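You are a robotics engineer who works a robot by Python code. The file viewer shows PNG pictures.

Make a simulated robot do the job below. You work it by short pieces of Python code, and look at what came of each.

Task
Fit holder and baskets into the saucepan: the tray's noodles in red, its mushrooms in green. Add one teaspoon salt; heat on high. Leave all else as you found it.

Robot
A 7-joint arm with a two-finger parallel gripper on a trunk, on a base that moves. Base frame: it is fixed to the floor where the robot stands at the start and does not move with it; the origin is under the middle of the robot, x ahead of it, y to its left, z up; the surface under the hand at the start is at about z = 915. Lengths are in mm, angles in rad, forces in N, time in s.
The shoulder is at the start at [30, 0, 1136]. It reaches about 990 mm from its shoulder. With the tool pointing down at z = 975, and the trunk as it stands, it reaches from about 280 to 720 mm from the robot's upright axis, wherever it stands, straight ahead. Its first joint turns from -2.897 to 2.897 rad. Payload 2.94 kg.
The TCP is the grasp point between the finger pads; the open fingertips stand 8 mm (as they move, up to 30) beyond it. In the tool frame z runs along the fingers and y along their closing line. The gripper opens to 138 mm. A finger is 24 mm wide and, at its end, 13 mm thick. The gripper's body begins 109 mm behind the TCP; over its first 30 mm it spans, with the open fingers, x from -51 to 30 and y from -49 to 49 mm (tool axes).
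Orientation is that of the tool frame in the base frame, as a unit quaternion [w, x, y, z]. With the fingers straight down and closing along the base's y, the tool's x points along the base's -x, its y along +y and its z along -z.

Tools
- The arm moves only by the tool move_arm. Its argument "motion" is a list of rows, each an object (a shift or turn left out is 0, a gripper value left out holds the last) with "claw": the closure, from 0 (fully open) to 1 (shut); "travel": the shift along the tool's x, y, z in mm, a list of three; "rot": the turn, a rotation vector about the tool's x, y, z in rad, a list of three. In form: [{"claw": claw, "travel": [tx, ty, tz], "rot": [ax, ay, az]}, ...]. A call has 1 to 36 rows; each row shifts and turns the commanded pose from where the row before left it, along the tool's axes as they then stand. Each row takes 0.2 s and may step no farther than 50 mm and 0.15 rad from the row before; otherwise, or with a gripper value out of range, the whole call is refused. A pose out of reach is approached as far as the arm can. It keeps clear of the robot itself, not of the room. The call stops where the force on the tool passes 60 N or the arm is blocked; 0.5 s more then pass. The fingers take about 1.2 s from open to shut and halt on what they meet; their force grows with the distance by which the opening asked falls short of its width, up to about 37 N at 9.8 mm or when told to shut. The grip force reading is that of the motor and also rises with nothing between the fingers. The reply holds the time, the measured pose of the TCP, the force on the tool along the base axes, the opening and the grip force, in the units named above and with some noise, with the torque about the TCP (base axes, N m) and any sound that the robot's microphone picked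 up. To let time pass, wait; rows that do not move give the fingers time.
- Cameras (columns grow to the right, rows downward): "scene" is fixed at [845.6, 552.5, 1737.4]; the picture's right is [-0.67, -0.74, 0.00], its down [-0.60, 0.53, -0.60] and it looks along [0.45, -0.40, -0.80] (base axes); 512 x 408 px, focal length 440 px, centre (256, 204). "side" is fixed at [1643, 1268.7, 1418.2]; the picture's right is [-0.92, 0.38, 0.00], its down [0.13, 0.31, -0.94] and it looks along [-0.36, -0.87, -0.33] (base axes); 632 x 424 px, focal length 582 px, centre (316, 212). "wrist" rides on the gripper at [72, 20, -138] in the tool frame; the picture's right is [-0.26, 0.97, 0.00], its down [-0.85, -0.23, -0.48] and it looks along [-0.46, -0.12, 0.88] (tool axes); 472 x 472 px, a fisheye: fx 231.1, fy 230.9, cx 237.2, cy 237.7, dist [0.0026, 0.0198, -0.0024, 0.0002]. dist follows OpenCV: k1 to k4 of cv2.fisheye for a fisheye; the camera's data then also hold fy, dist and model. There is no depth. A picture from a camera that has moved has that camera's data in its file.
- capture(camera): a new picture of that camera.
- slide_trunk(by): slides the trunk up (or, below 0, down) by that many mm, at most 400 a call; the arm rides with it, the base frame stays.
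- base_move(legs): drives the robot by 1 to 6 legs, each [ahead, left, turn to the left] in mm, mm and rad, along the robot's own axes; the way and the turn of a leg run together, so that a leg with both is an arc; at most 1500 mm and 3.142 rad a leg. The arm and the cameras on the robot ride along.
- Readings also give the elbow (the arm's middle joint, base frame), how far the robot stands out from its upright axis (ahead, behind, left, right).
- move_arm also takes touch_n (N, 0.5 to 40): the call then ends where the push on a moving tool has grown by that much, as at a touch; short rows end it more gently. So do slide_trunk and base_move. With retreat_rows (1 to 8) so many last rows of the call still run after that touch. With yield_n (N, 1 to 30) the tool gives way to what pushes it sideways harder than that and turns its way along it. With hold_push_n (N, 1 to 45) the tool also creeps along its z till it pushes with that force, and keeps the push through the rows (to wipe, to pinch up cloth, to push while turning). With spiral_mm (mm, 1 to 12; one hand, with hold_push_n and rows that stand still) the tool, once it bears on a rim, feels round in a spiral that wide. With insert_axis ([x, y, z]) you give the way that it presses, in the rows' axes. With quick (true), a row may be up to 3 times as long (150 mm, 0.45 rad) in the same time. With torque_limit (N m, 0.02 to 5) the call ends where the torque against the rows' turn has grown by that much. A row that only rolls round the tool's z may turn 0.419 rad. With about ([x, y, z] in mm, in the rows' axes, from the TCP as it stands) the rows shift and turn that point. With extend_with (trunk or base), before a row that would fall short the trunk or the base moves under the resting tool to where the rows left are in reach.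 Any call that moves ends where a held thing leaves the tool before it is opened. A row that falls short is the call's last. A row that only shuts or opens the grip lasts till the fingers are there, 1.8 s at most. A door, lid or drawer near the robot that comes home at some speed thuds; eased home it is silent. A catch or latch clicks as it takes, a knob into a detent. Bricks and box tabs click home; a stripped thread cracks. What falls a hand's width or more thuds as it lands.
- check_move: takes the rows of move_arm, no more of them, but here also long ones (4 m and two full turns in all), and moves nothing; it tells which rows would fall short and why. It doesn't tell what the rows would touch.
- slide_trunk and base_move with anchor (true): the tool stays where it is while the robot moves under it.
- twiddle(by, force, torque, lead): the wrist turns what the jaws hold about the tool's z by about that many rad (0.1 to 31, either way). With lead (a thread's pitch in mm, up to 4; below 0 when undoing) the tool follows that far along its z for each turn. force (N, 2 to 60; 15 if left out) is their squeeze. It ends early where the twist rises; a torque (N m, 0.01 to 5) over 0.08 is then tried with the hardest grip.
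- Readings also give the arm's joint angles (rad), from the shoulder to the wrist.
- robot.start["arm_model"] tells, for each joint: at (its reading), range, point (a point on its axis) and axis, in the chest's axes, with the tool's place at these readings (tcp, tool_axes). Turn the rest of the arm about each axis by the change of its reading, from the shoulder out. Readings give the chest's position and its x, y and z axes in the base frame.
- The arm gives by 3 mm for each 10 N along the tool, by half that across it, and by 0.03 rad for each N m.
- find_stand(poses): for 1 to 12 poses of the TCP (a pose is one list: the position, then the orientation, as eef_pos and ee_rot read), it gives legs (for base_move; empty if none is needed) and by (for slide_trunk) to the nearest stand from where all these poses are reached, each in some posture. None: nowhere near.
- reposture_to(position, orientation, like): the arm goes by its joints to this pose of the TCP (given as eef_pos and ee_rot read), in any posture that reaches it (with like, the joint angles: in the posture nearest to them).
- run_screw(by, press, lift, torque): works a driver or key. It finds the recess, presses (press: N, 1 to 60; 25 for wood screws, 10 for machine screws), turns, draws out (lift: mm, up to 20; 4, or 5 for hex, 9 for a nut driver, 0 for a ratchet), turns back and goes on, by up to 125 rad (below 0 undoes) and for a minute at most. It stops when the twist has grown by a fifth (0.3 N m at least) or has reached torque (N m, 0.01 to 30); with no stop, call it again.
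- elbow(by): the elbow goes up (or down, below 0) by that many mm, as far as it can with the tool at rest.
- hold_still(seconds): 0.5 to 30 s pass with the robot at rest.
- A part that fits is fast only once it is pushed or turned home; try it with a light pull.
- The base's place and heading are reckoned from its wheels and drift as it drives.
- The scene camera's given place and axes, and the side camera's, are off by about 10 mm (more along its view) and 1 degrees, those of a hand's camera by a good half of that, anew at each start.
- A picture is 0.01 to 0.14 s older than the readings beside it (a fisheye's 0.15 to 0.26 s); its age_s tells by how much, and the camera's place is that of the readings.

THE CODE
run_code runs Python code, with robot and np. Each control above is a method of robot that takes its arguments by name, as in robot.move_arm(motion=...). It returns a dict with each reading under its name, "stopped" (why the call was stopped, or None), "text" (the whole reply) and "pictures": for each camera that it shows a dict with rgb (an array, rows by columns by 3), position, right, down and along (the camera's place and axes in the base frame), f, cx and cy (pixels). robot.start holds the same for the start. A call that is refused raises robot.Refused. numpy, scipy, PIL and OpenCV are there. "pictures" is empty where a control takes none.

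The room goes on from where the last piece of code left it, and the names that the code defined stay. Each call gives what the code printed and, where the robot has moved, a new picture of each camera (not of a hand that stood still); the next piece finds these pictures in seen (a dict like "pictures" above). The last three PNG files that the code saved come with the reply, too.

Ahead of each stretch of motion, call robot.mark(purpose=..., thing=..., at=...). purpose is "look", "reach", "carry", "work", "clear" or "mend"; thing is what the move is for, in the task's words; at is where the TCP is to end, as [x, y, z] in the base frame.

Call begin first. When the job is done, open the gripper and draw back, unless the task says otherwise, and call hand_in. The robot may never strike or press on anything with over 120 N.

Request:
begin()

```text
The code runs in /workdir/runs/start0.
clock: 0.0
eef_pos: [338.6, -317.0, 1103.0]
ee_rot: [0.0, 0.001, 1.0, 0.0]
force: [-0.4, 0.2, -0.4]
moment: [0.02, 0.04, 0.04]
width: 138.0
grasp_force: 0.0
joint angles: [0.702, 0.208, -0.112, 1.772, 0.024, 1.162, -0.822]
elbow: [110.3, -67.9, 1481.0]
trunk travel left (down, up): [-356.0, 97.0]
robot x, y, heading: [0.8, -2.2, -0.003]
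stands out: [389.0, 283.0, 283.0, 410.0]
chest position: [0.1, -0.6, 1136.0]
chest axes: [[1.0, 0.0, 0.0], [0.0, 1.0, 0.0], [0.0, 0.0, 1.0]]
at 0 s; pictures: scene, wrist, side
```

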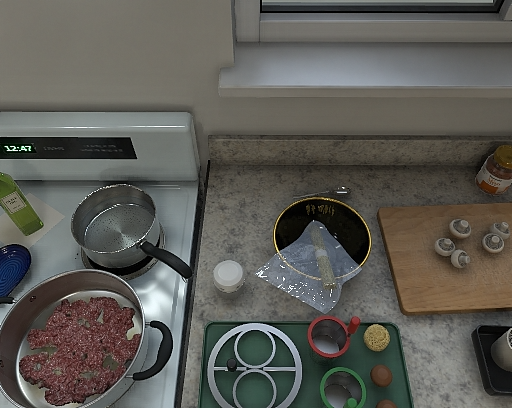

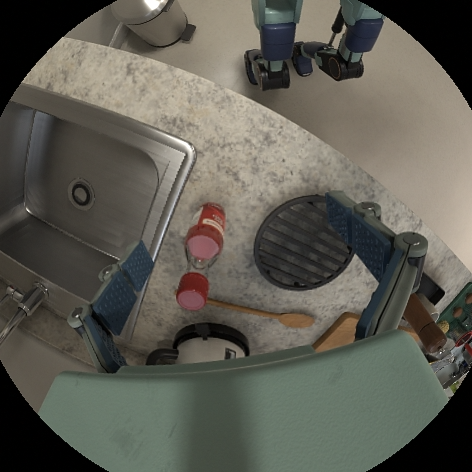

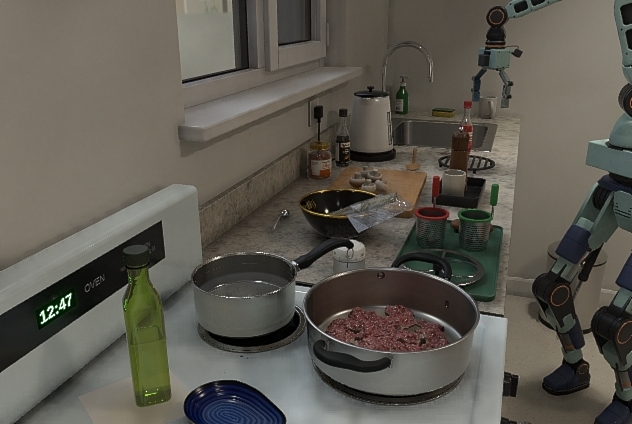

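```python
from PIL import Image
import cv2
S=robot.start
print(S.keys())
print(S['text'])
for k,p in S['pictures'].items():
    print(k,{a:b for a,b in p.items() if a!='rgb'})
print(S['arm_model'])
def save(name,rgb,box=None,s=3):
    im=Image.fromarray(rgb)
    if box: im=im.crop(box)
    im=im.resize((int(im.width*s),int(im.height*s)),Image.LANCZOS)
    im.save(name)
P0=S['pictures']
save('scene.png',P0['scene']['rgb'],s=3)
save('side.png',P0['side']['rgb'],s=2.5)
save('wrist.png',P0['wrist']['rgb'],s=2.5)
```

```text
dict_keys(['stopped', 'text', 'clock', 'eef_pos', 'ee_rot', 'force', 'moment', 'width', 'grasp_force', 'joint angles', 'elbow', 'trunk travel left (down, up)', 'robot x, y, heading', 'stands out', 'chest position', 'chest axes', 'pictures', 'arm_model'])
clock: 0.0
eef_pos: [338.6, -317.0, 1103.0]
ee_rot: [0.0, 0.001, 1.0, 0.0]
force: [-0.4, 0.2, -0.4]
moment: [0.02, 0.04, 0.04]
width: 138.0
grasp_force: 0.0
joint angles: [0.702, 0.208, -0.112, 1.772, 0.024, 1.162, -0.822]
elbow: [110.3, -67.9, 1481.0]
trunk travel left (down, up): [-356.0, 97.0]
robot x, y, heading: [0.8, -2.2, -0.003]
stands out: [389.0, 283.0, 283.0, 410.0]
chest position: [0.1, -0.6, 1136.0]
chest axes: [[1.0, 0.0, 0.0], [0.0, 1.0, 0.0], [0.0, 0.0, 1.0]]
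scene {'position': array([ 845.6,  552.5, 1737.4]), 'right': array([-0.6675, -0.7447,  0.    ]), 'down': array([-0.5951,  0.5334, -0.6011]), 'along': array([ 0.4476, -0.4012, -0.7992]), 'f': 439.5, 'cx': 256.0, 'cy': 204.0, 'age_s': 0.088}
wrist {'position': array([ 266.8, -298.1, 1239.7]), 'right': array([ 0.2621,  0.9651, -0.0017]), 'down': array([ 0.8492, -0.2298,  0.4754]), 'along': array([ 0.4583, -0.126 , -0.8798]), 'f': 231.1, 'cx': 237.2, 'cy': 237.7, 'fy': 230.9, 'dist': array([ 0.0026,  0.0198, -0.0024,  0.0002]), 'model': 'fisheye', 'age_s': 0.236}
side {'position': array([1643. , 1268.7, 1418.2]), 'right': array([-0.9231,  0.3846,  0.    ]), 'down': array([ 0.1273,  0.3055, -0.9437]), 'along': array([-0.3629, -0.8711, -0.3309]), 'f': 582.5, 'cx': 316.0, 'cy': 212.0, 'age_s': 0.087}
{'at': [0.70232, 0.20804, -0.11257, 1.77168, 0.02531, 1.16326, -0.82257], 'range': [[-2.86234, 2.86234], [-1.46608, 2.05949], [-2.56563, 2.56563], [0.03491, 2.56563], [-2.86234, 2.86234], [-2.00713, 2.00713], [-3.00197, 3.00197]], 'point': [[30.0, 0.0, -140.0], [30.0, 0.0, 0.0], [47.0, -14.4, 105.7], [109.7, -72.4, 345.2], [189.5, -157.1, 332.2], [338.1, -317.3, 237.9], [338.1, -317.3, 167.9]], 'axis': [[0.0, 0.0, -1.0], [0.646, 0.7633, 0.0], [0.1576, -0.1334, 0.9784], [0.7258, 0.6875, -0.0232], [0.6247, -0.6728, -0.3964], [0.7329, 0.6804, 0.0], [0.0001, 0.0, -1.0]], 'slides': [False, False, False, False, False, False, False], 'tcp': [338.2, -317.3, -34.1], 'tool_axes': [[-1.0, 0.0, -0.0001], [0.0, 1.0, 0.0], [0.0001, 0.0, -1.0]]}
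at 0 s; pictures: scene.png, side.png, wrist.png
```

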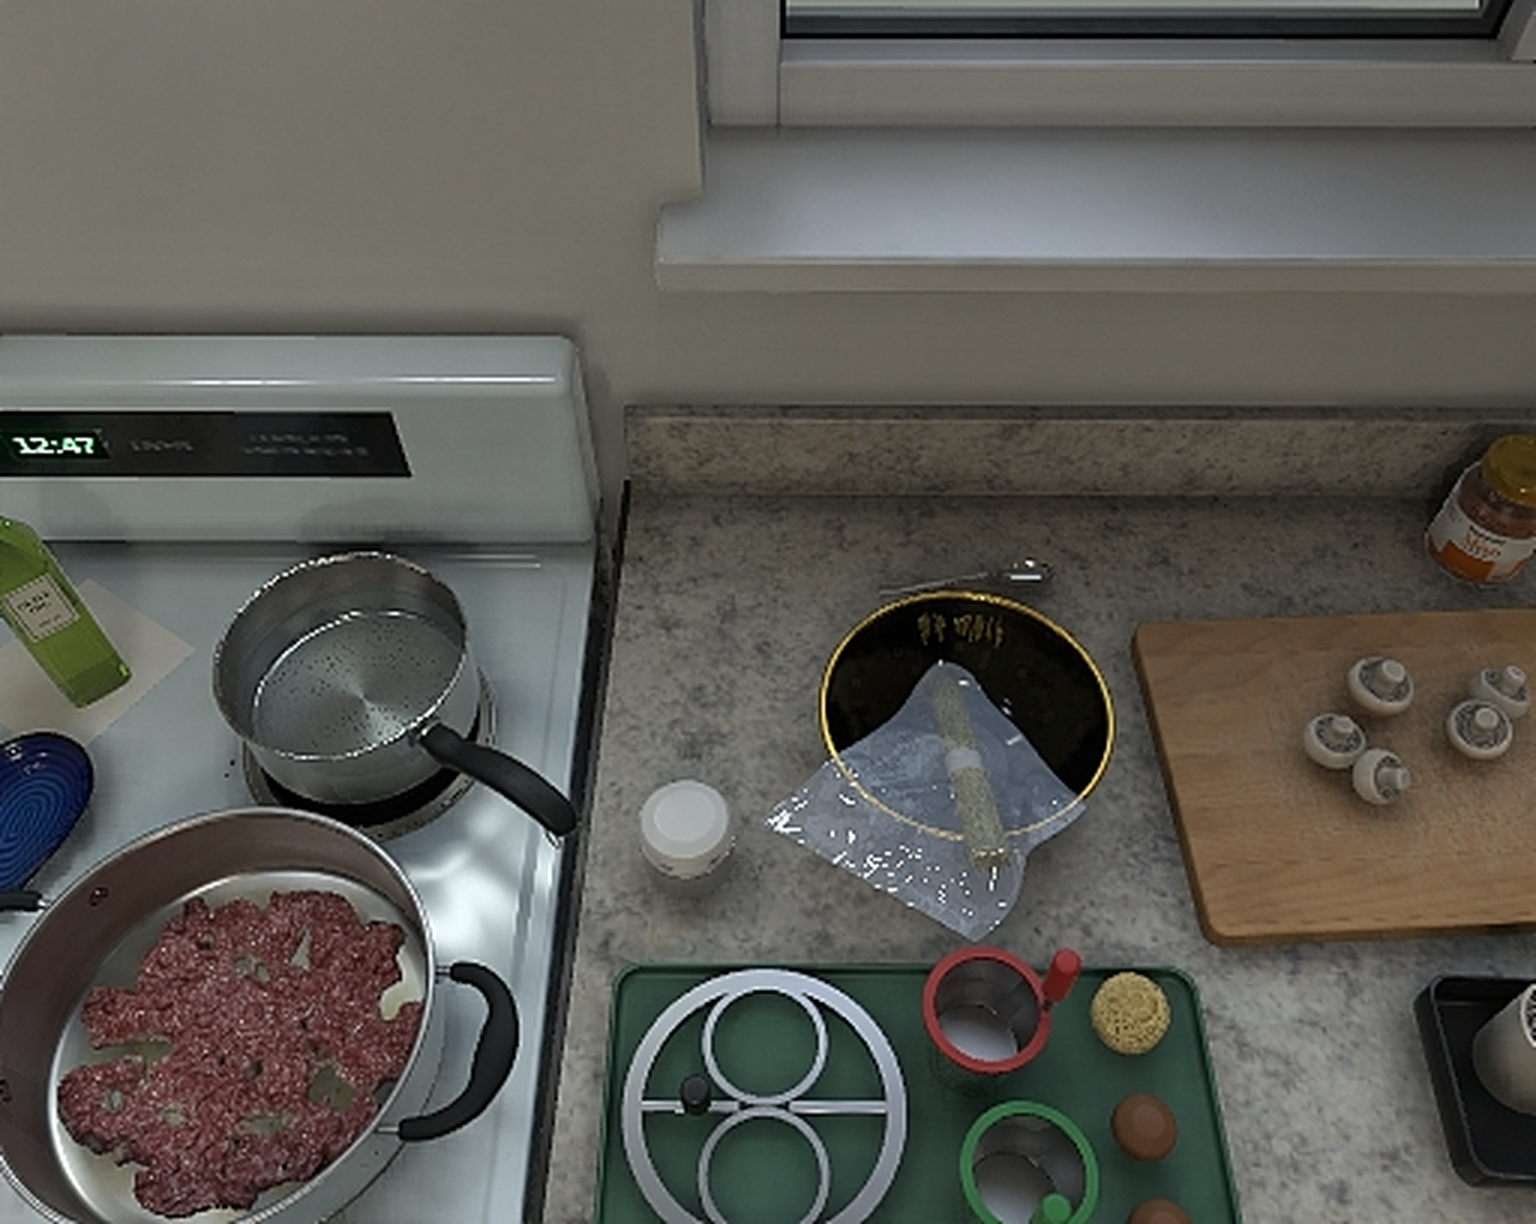

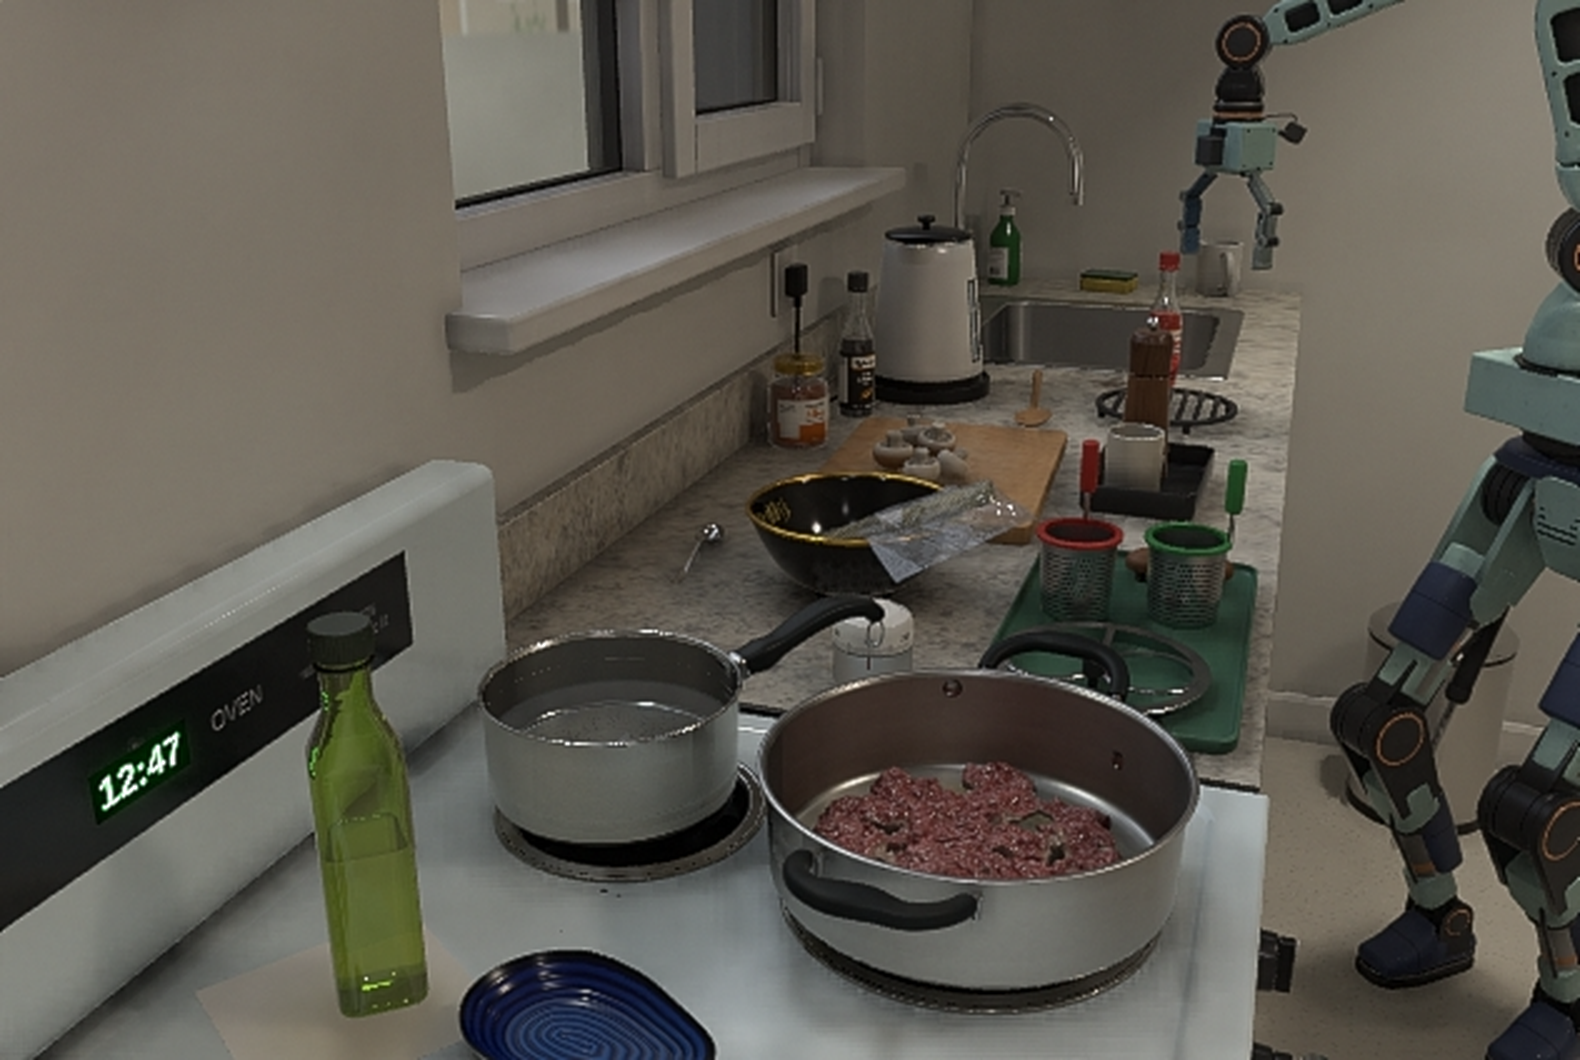

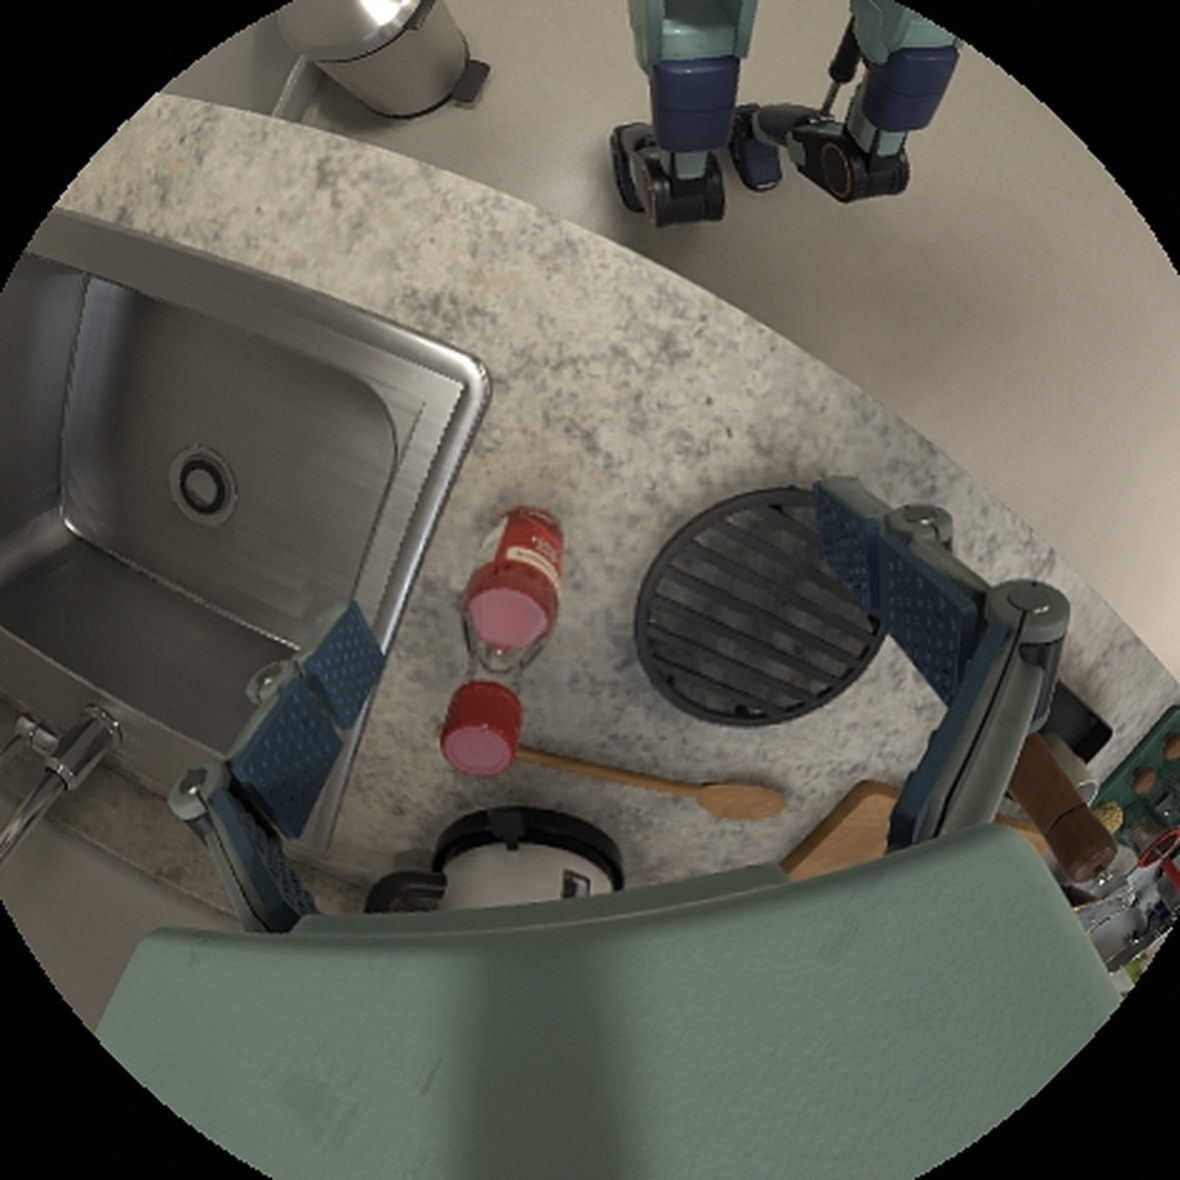

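```python
from scipy.spatial.transform import Rotation as Rot
def cap(cam,n=1):
    acc=None
    for i in range(n):
        p=robot.capture(camera=cam)['pictures'][cam]
        acc=p['rgb'].astype(float) if acc is None else acc+p['rgb']
    p=dict(p); p['rgb']=np.clip(acc/n+0.5,0,255).astype(np.uint8); p['fl']=acc/n
    return p
def ray(p,u,v):
    if p.get('model')=='fisheye':
        K=np.array([[p['f'],0,p['cx']],[0,p['fy'],p['cy']],[0,0,1]])
        x,y=cv2.fisheye.undistortPoints(np.array([[[u,v]]],float),K,np.array(p['dist'],float))[0,0]
    else:
        x=(u-p['cx'])/p['f']; y=(v-p['cy'])/p['f']
    d=x*np.array(p['right'])+y*np.array(p['down'])+np.array(p['along'])
    return np.array(p['position'],float),d/np.linalg.norm(d)
def onz(p,u,v,z):
    o,d=ray(p,u,v); return o+d*(z-o[2])/d[2]
def proj(p,X):
    X=np.atleast_2d(X)-p['position']
    c=np.stack([X@p['right'],X@p['down'],X@p['along']],1)
    if p.get('model')=='fisheye':
        r=np.hypot(c[:,0],c[:,1])+1e-12; th=np.arctan2(r,c[:,2]); k=p['dist']
        td=th*(1+k[0]*th**2+k[1]*th**4+k[2]*th**6+k[3]*th**8)
        return np.stack([p['cx']+p['f']*td*c[:,0]/r,p['cy']+p['fy']*td*c[:,1]/r],1)
    return np.stack([p['cx']+p['f']*c[:,0]/c[:,2],p['cy']+p['f']*c[:,1]/c[:,2]],1)
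def tri(*obs):
    A=np.zeros((3,3));b=np.zeros(3);R=[]
    for p,u,v in obs:
        o,d=ray(p,u,v);M=np.eye(3)-np.outer(d,d);A+=M;b+=M@o;R.append((o,M))
    X=np.linalg.solve(A,b)
    return X,[round(float(np.linalg.norm(M@(X-o))),1) for o,M in R]
from PIL import ImageDraw
def zoom(name,p,box,s=6,gamma=1.0,grid=10,pts=None):
    rgb=p['rgb'] if isinstance(p,dict) else p
    rgb=(255*(rgb/255.)**gamma).astype(np.uint8)
    im=Image.fromarray(rgb).crop(box); im=im.resize((int(im.width*s),int(im.height*s)),Image.BICUBIC)
    d=ImageDraw.Draw(im)
    if grid:
        for x in range((box[0]//grid+1)*grid,box[2],grid):
            X=(x-box[0]+.5)*s; d.line([(X,0),(X,8)],fill=(255,255,0)); d.text((X-8,9),str(x),fill=(255,255,0))
        for y in range((box[1]//grid+1)*grid,box[3],grid):
            Y=(y-box[1]+.5)*s; d.line([(0,Y),(8,Y)],fill=(255,255,0)); d.text((10,Y-5),str(y),fill=(255,255,0))
    if pts is not None:
        for u,v in pts:
            X=(u-box[0]+.5)*s;Y=(v-box[1]+.5)*s; d.ellipse([X-1.2,Y-1.2,X+1.2,Y+1.2],fill=(255,0,255))
    im.save(name)
sc0=cap('scene',8); sd0=cap('side',8); wr0=cap('wrist',8)
zoom('a.png',sc0,(190,240,430,408),6,0.8)
zoom('b.png',sd0,(320,150,520,310),7,0.7)
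zoom('c.png',sc0,(50,165,210,300),8,0.8)
```

```text
at 0 s; pictures: a.png, b.png, c.png
```

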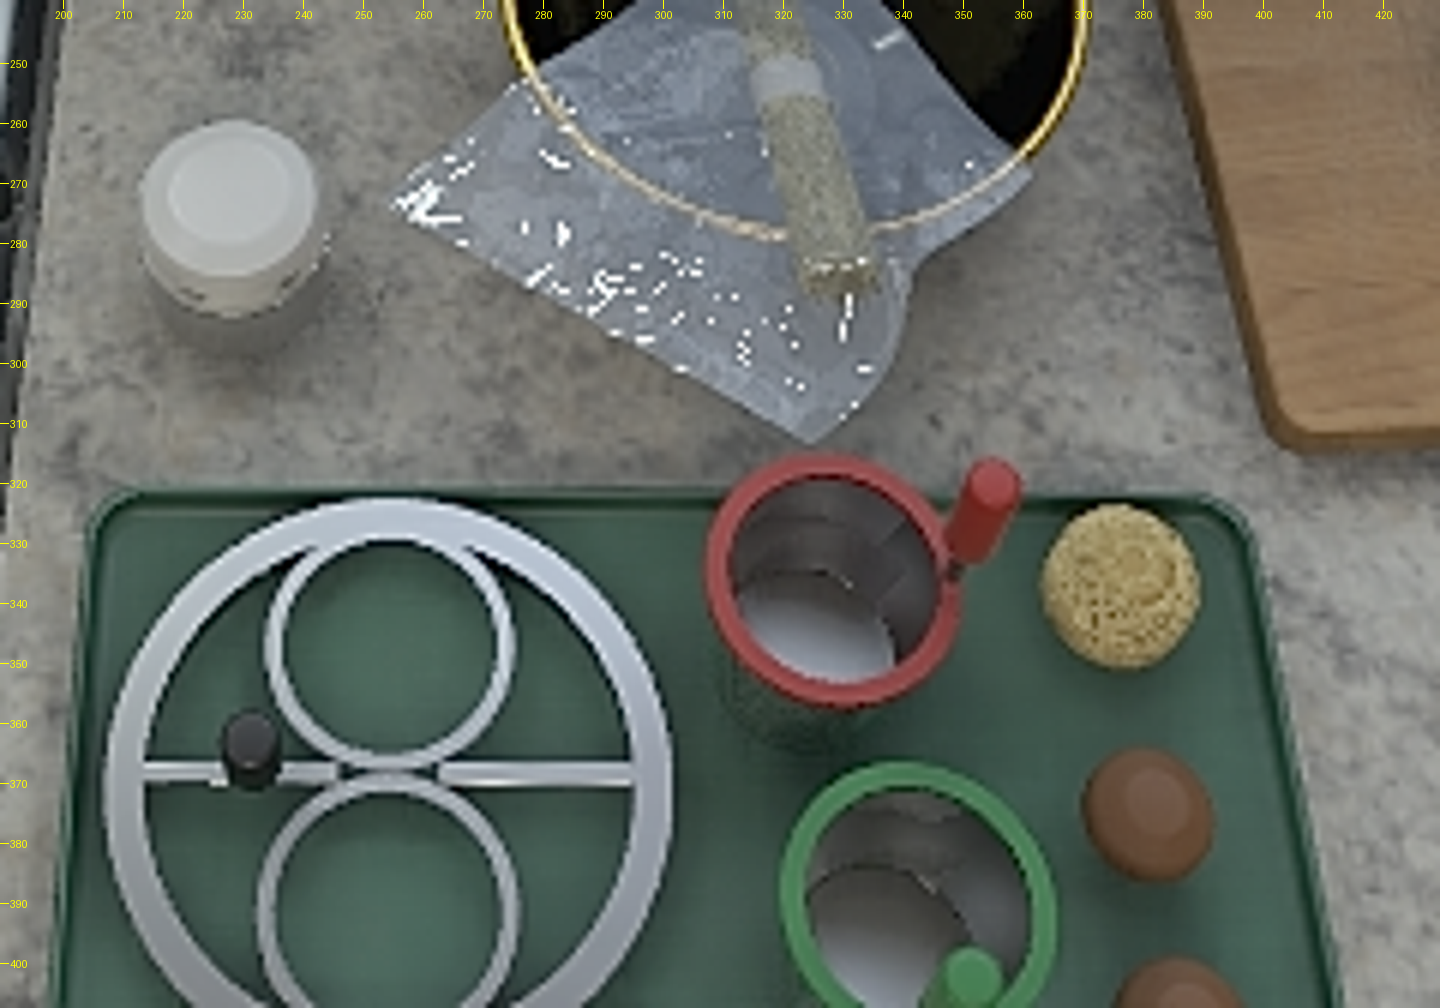

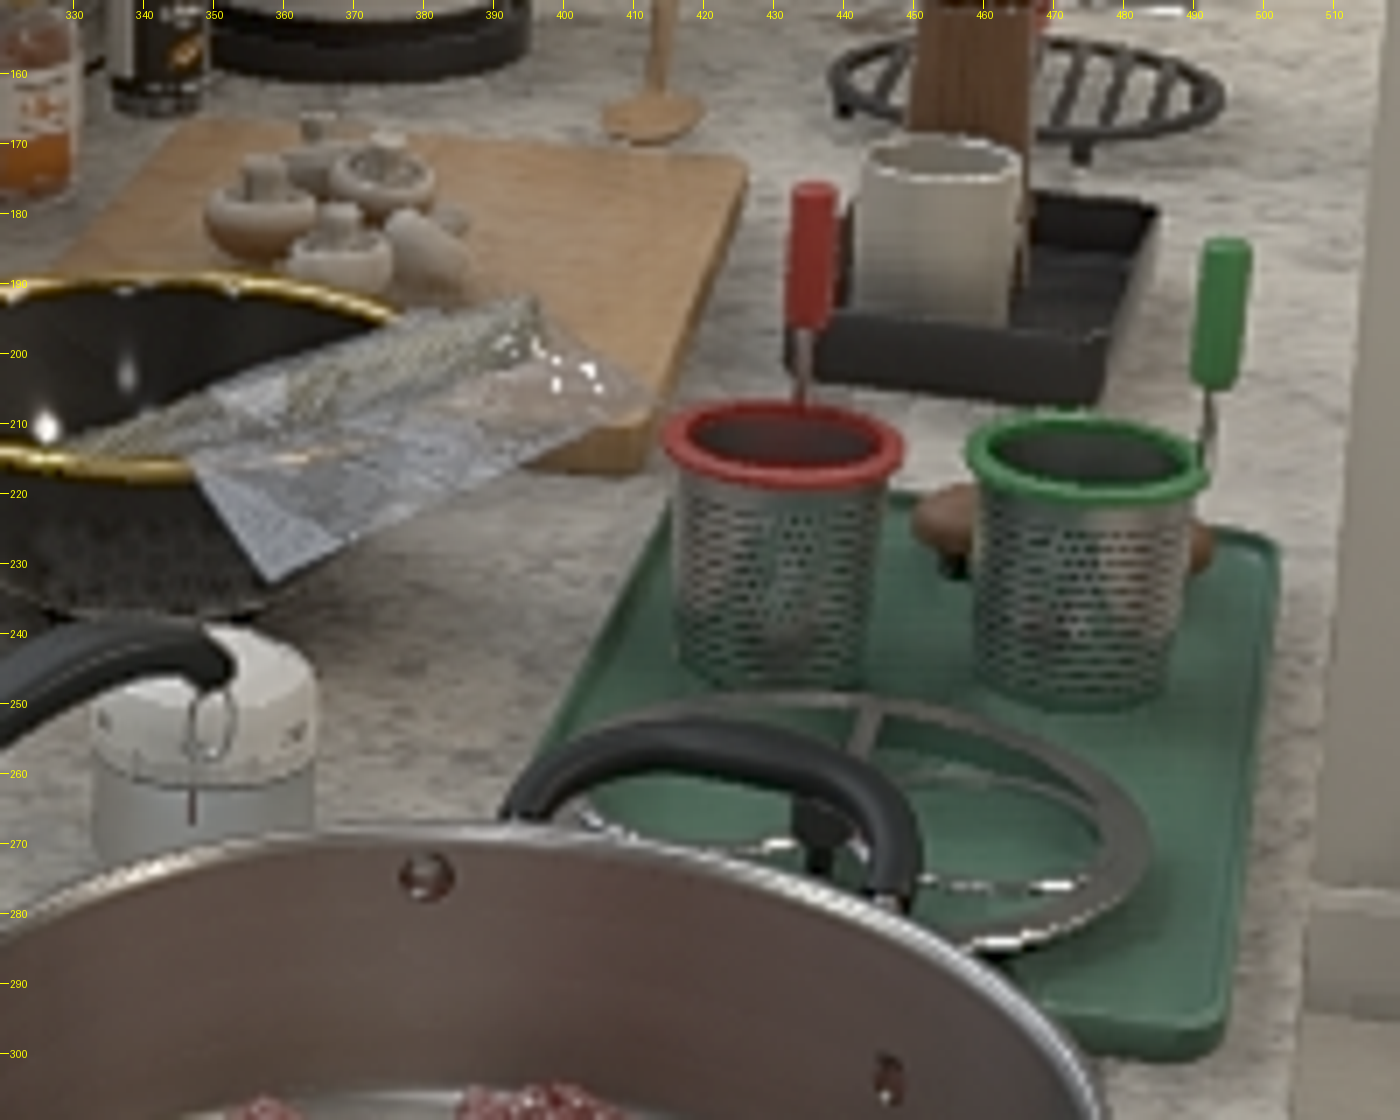

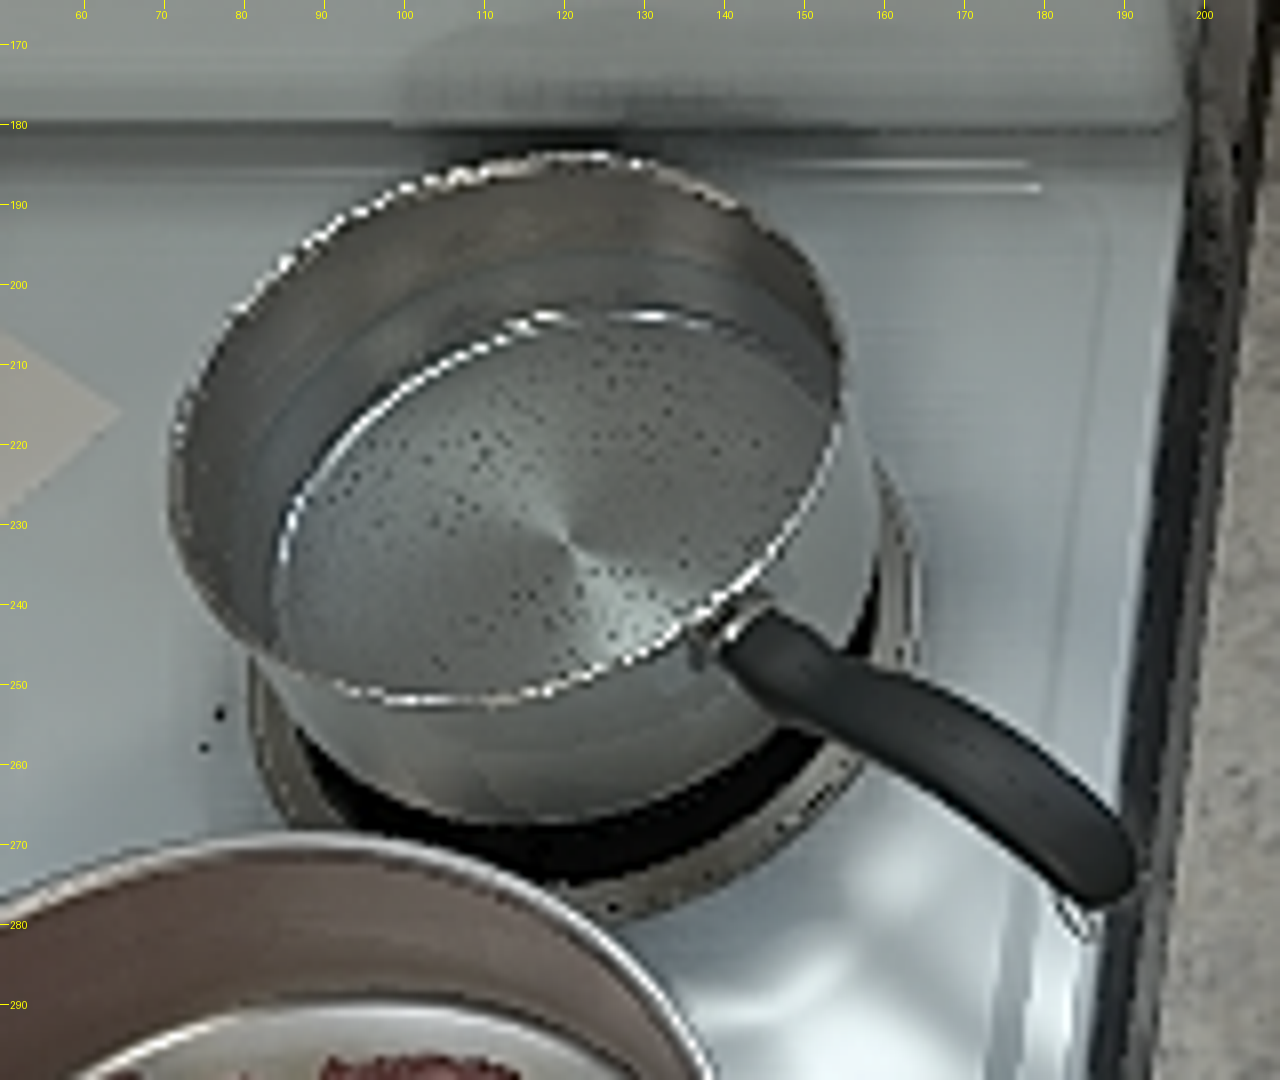

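```python
zoom('a.png',sc0,(280,170,370,220),14,0.7)
zoom('b.png',sc0,(450,300,512,408),10,0.7)
zoom('c.png',sd0,(255,195,310,240),20,0.7,grid=5)
TH=np.arctan2(-0.6675,0.7447)
RC=Rot.from_euler('z',TH).as_matrix()  # counter->base
def toC(X): return np.array(X)@RC
def toB(X): return np.array(X)@RC.T
np.set_printoptions(precision=1,suppress=True,linewidth=160)
for n,a,b in [('redtop',(355.3,320),(435.7,176.3)),('greentop',(351.5,402),(494.7,184.3)),('redrim',(328.3,336),(431.3,212.5)),('greenrim',(342.5,390),(474.6,214.5)),('timer',(228,271),(348,243)),('pan',(113,217),(243.5,274)),('spoon',(343,190),(284,213))]:
    X,e=tri((sc0,*a),(sd0,*b)); print(n,X,toC(X),e)
for n,a in [('trayBL',(204,322)),('trayBR',(397,322)),('cornerBack',(209,165)),('holder',(254,368))]:
    print(n,toC(onz(sc0,*a,915)))
for n,a in [('edge1',(520,120)),('edge2',(505,310)),('trayFL',(494,300)),('trayFR',(502,228)),('saltbase',(452,200))]:
    print(n,toC(onz(sd0,*a,915)))
print(toC(sc0['position']),toC(sd0['position']),toC(S['eef_pos']))
```

```text
redtop [ 942.5  256.3 1076.8] [ 530.7  819.9 1076.8] [0.7, 0.7]
greentop [ 866.5  353.9 1077.6] [ 409.   841.9 1077.6] [0.5, 0.5]
redrim [ 964.6  280.8 1005.7] [ 530.8  852.9 1005.7] [0.3, 0.3]
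greenrim [ 890.   329.5 1007.2] [ 442.8  839.4 1007.2] [0.3, 0.3]
timer [1182.   323.1  986.2] [ 664.5 1029.5  986.2] [0.4, 0.4]
pan [1421.1  425.7 1009.1] [ 774.1 1265.5 1009.1] [1.3, 1.3]
spoon [1189.3  -29.2  934.6] [905.1 772.1 934.6] [0.5, 0.5]
trayBL [ 591.8 1077.1  915. ]
trayBR [591.8 701.1 915. ]
cornerBack [1001.9 1093.7  915. ]
holder [504.3 979.5 915. ]
edge1 [ 370.5 -879.9  915. ]
edge2 [ 362.8 1069.9  915. ]
trayFL [ 383.3 1037.6  915. ]
trayFR [386.1 648.6 915. ]
saltbase [526.9 467.3 915. ]
[ 260.9  975.8 1737.4] [ 376.7 2041.4 1418.2] [ 463.7  -10.1 1103. ]
at 0 s; pictures: a.png, b.png, c.png
```

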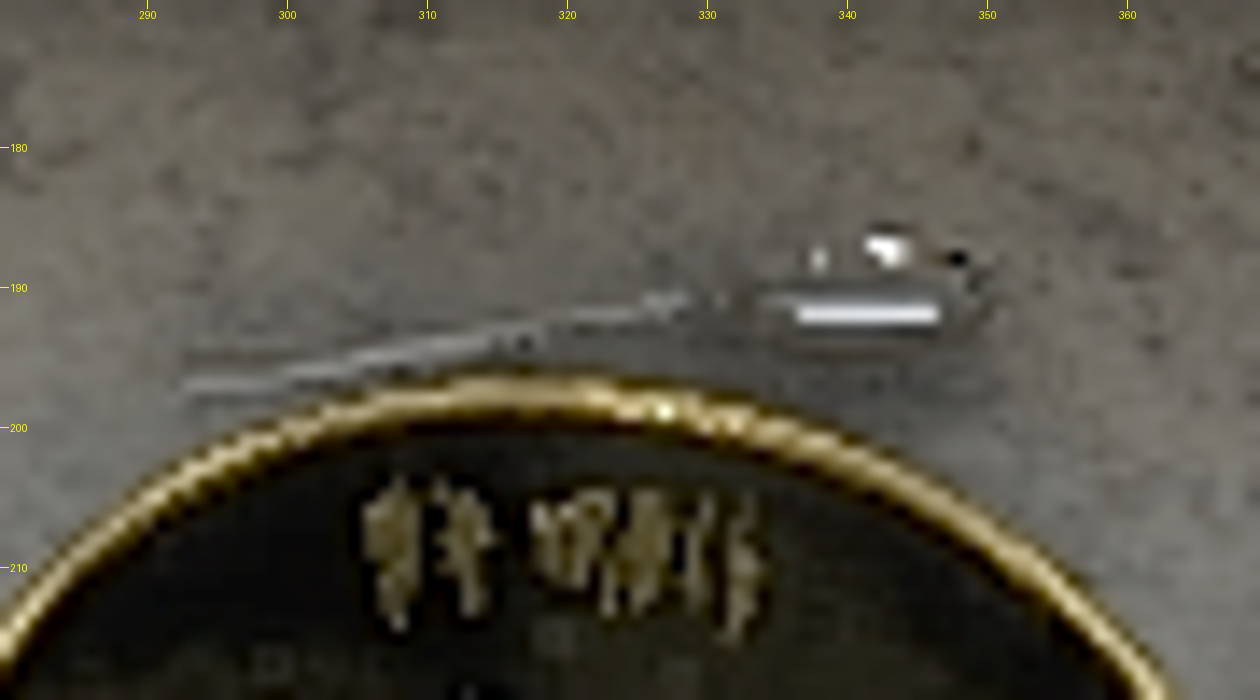

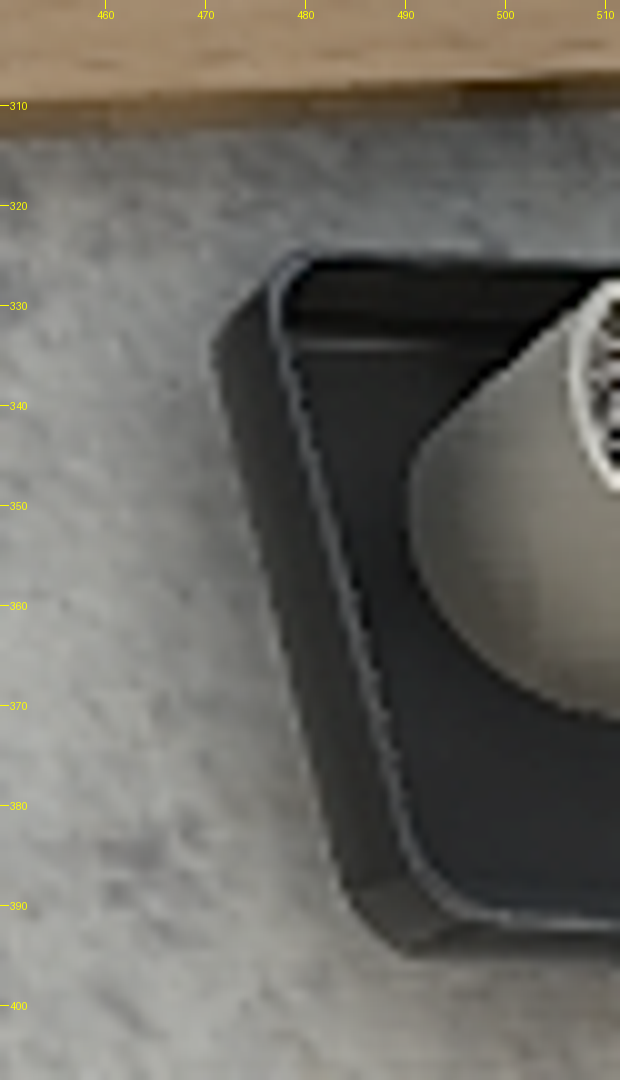

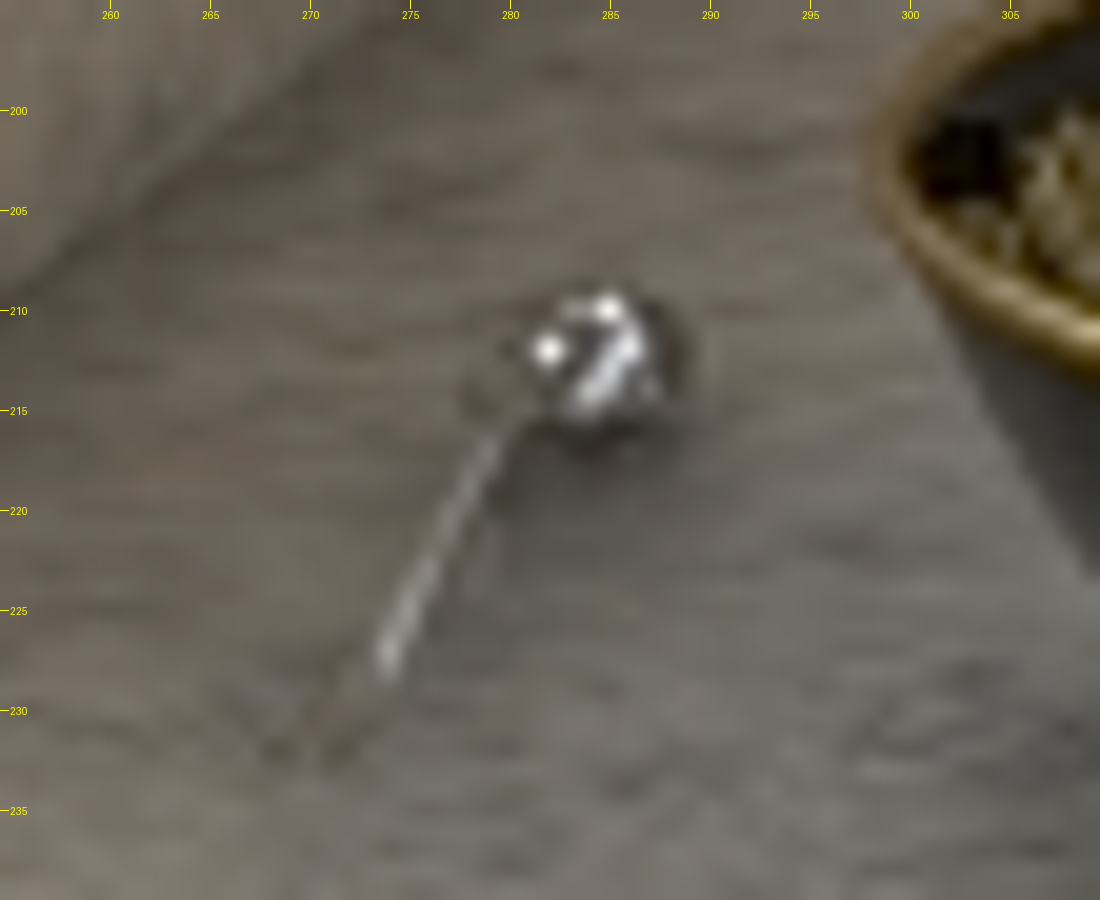

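```python
def q2R(q): return Rot.from_quat([q[1],q[2],q[3],q[0]]).as_matrix()
def R2q(R):
    q=Rot.from_matrix(R).as_quat(); return [q[3],q[0],q[1],q[2]]
RD=np.diag([-1.,1,-1])
def Rz(a): return Rot.from_euler('z',a,degrees=True).as_matrix()
def Ry(a): return Rot.from_euler('y',a,degrees=True).as_matrix()
def Rx(a): return Rot.from_euler('x',a,degrees=True).as_matrix()
def ori(yaw,tilt,roll=0): # in counter frame; fingers lean toward direction yaw by tilt
    return Rz(yaw)@Ry(-tilt)@RD@Rz(roll)
def poseB(p,R): return [float(x) for x in list(toB(p))+R2q(RC@R)]
for n,ps in [('spoon down',[poseB([900,850,925],ori(-90,0))]),('pan down',[poseB([774,1265,1060],ori(0,0))]),('820 down',[poseB([820,850,925],ori(0,0))]),('860 down',[poseB([860,850,925],ori(0,0))]),
             ('pan+holder',[poseB([774,1265,1060],ori(0,0)),poseB([500,1020,950],ori(0,0))])]:
    r=robot.find_stand(poses=ps); print(n,r['text'] if isinstance(r,dict) else r)
zoom('a.png',sd0,(480,0,632,424),3,0.7,grid=20)
zoom('b.png',wr0,(380,260,472,400),9,0.7)
zoom('c.png',wr0,(220,0,400,110),7,0.7)
for n,a,b in [('bottlecap',(192,299),(467.5,102)),('mill',(440,351),(461,128))]:
    X,e=tri((wr0,*a),(sd0,*b)); print(n,toC(X),e)
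for n,a,b in [('sillcorner',(220,87),(204,128))]:
    X,e=tri((sc0,*a),(sd0,*b)); print(n,toC(X),e)
```

```text
spoon down legs: None
by: None
pan down legs: None
by: None
820 down legs: None
by: None
860 down legs: None
by: None
pan+holder legs: None
by: None
bottlecap [ 541.   -18.4 1107.5] [10.0, 10.0]
mill [ 516.5  410.4 1101.1] [8.9, 8.9]
sillcorner [ 955.3 1045.9 1194.5] [2.0, 2.0]
at 0 s; pictures: scene, wrist, side, a.png, b.png, c.png
```

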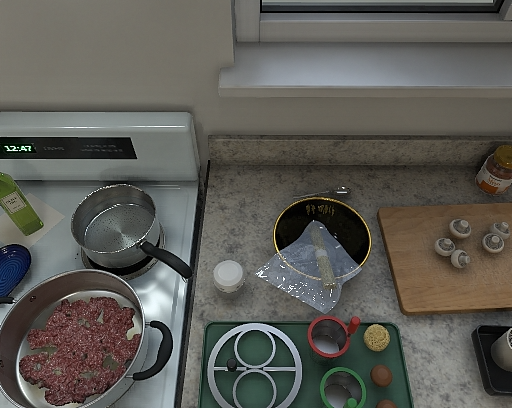

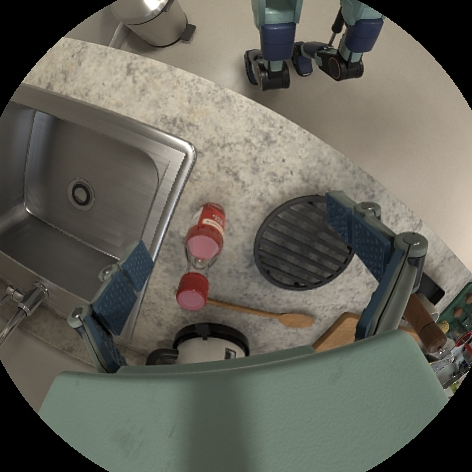

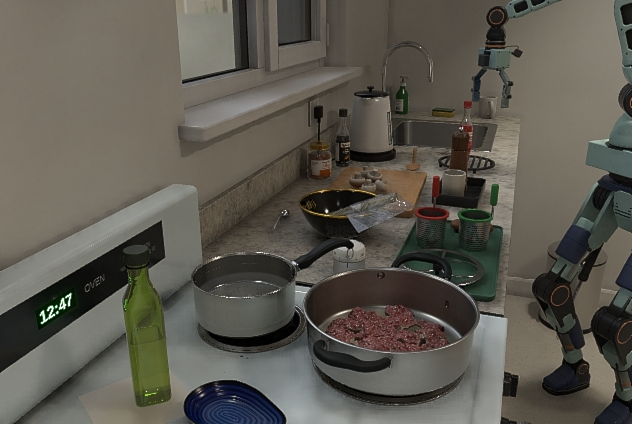

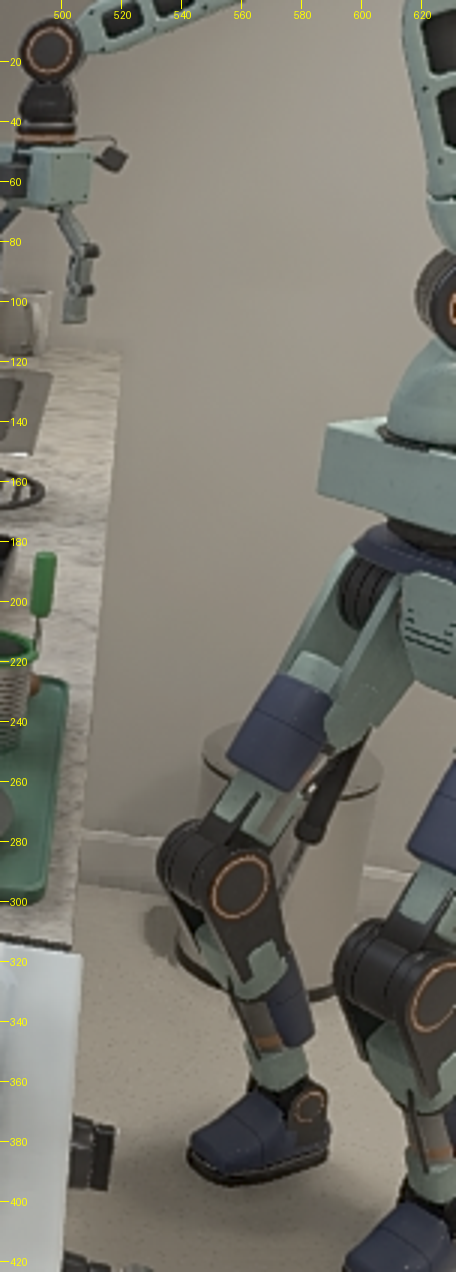

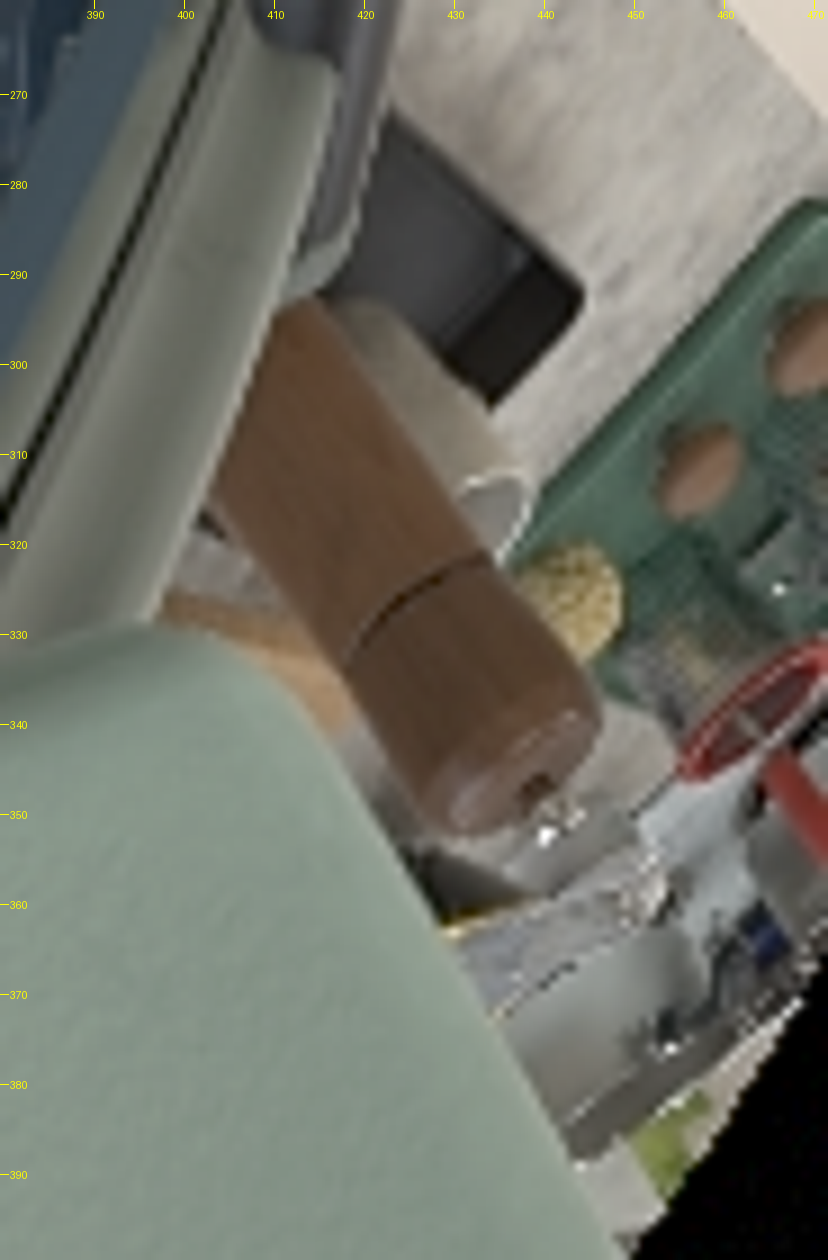

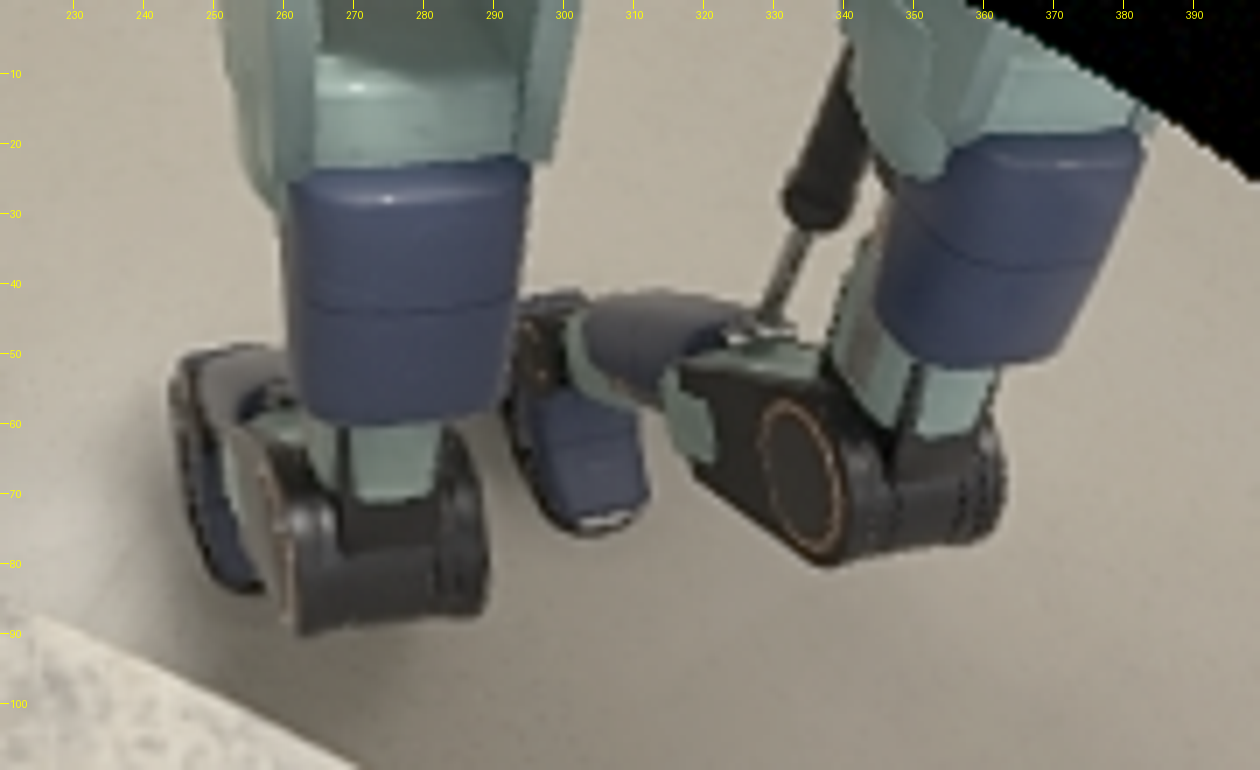

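```python
AM=S['arm_model']
q0=np.array(AM['at']); QR=np.array(AM['range']); PT=np.array(AM['point']); AX=np.array(AM['axis']); AX/=np.linalg.norm(AX,axis=1)[:,None]
def rodr(a,t):
    K=np.array([[0,-a[2],a[1]],[a[2],0,-a[0]],[-a[1],a[0],0]]); return np.eye(3)+np.sin(t)*K+(1-np.cos(t))*K@K
def fk(q,full=False):
    R=np.eye(3);t=np.zeros(3);pts=[];axs=[]
    for i in range(7):
        pts.append(R@PT[i]+t);axs.append(R@AX[i])
        Ri=rodr(AX[i],q[i]-q0[i]); t=t+R@(PT[i]-Ri@PT[i]); R=R@Ri
    p=R@np.array(AM['tcp'])+t; Rt=R@np.array(AM['tool_axes']).T
    return (p,Rt,np.array(pts),np.array(axs)) if full else (p,Rt)
p,R,pts,axs=fk(np.zeros(7),True); print(p,R,pts,axs,sep='\n')
for X in (760,800,840,880,920):
    r=robot.find_stand(poses=[poseB([X,200,1000],ori(0,0))]); 
    print(X,r['text'].replace('\n',' '))
```

```text
[ 29.9  -0.  982. ]
[[ 1. -0. -0.]
 [ 0.  1.  0.]
 [ 0. -0.  1.]]
[[  30.     0.  -140. ]
 [  30.     0.     0. ]
 [  30.    -0.   108. ]
 [  64.2    0.1  360. ]
 [  30.     0.1  472. ]
 [  30.    -0.   710. ]
 [  30.    -0.   780. ]]
[[ 0.  0. -1.]
 [ 0.  1.  0.]
 [-0. -0.  1.]
 [ 0.  1. -0.]
 [ 0.  0.  1.]
 [ 0.  1.  0.]
 [-0.  0.  1.]]
760 legs: None by: None
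800 legs: None by: None
840 legs: None by: None
880 legs: None by: None
920 legs: None by: None
at 0 s; pictures: scene, wrist, side
```

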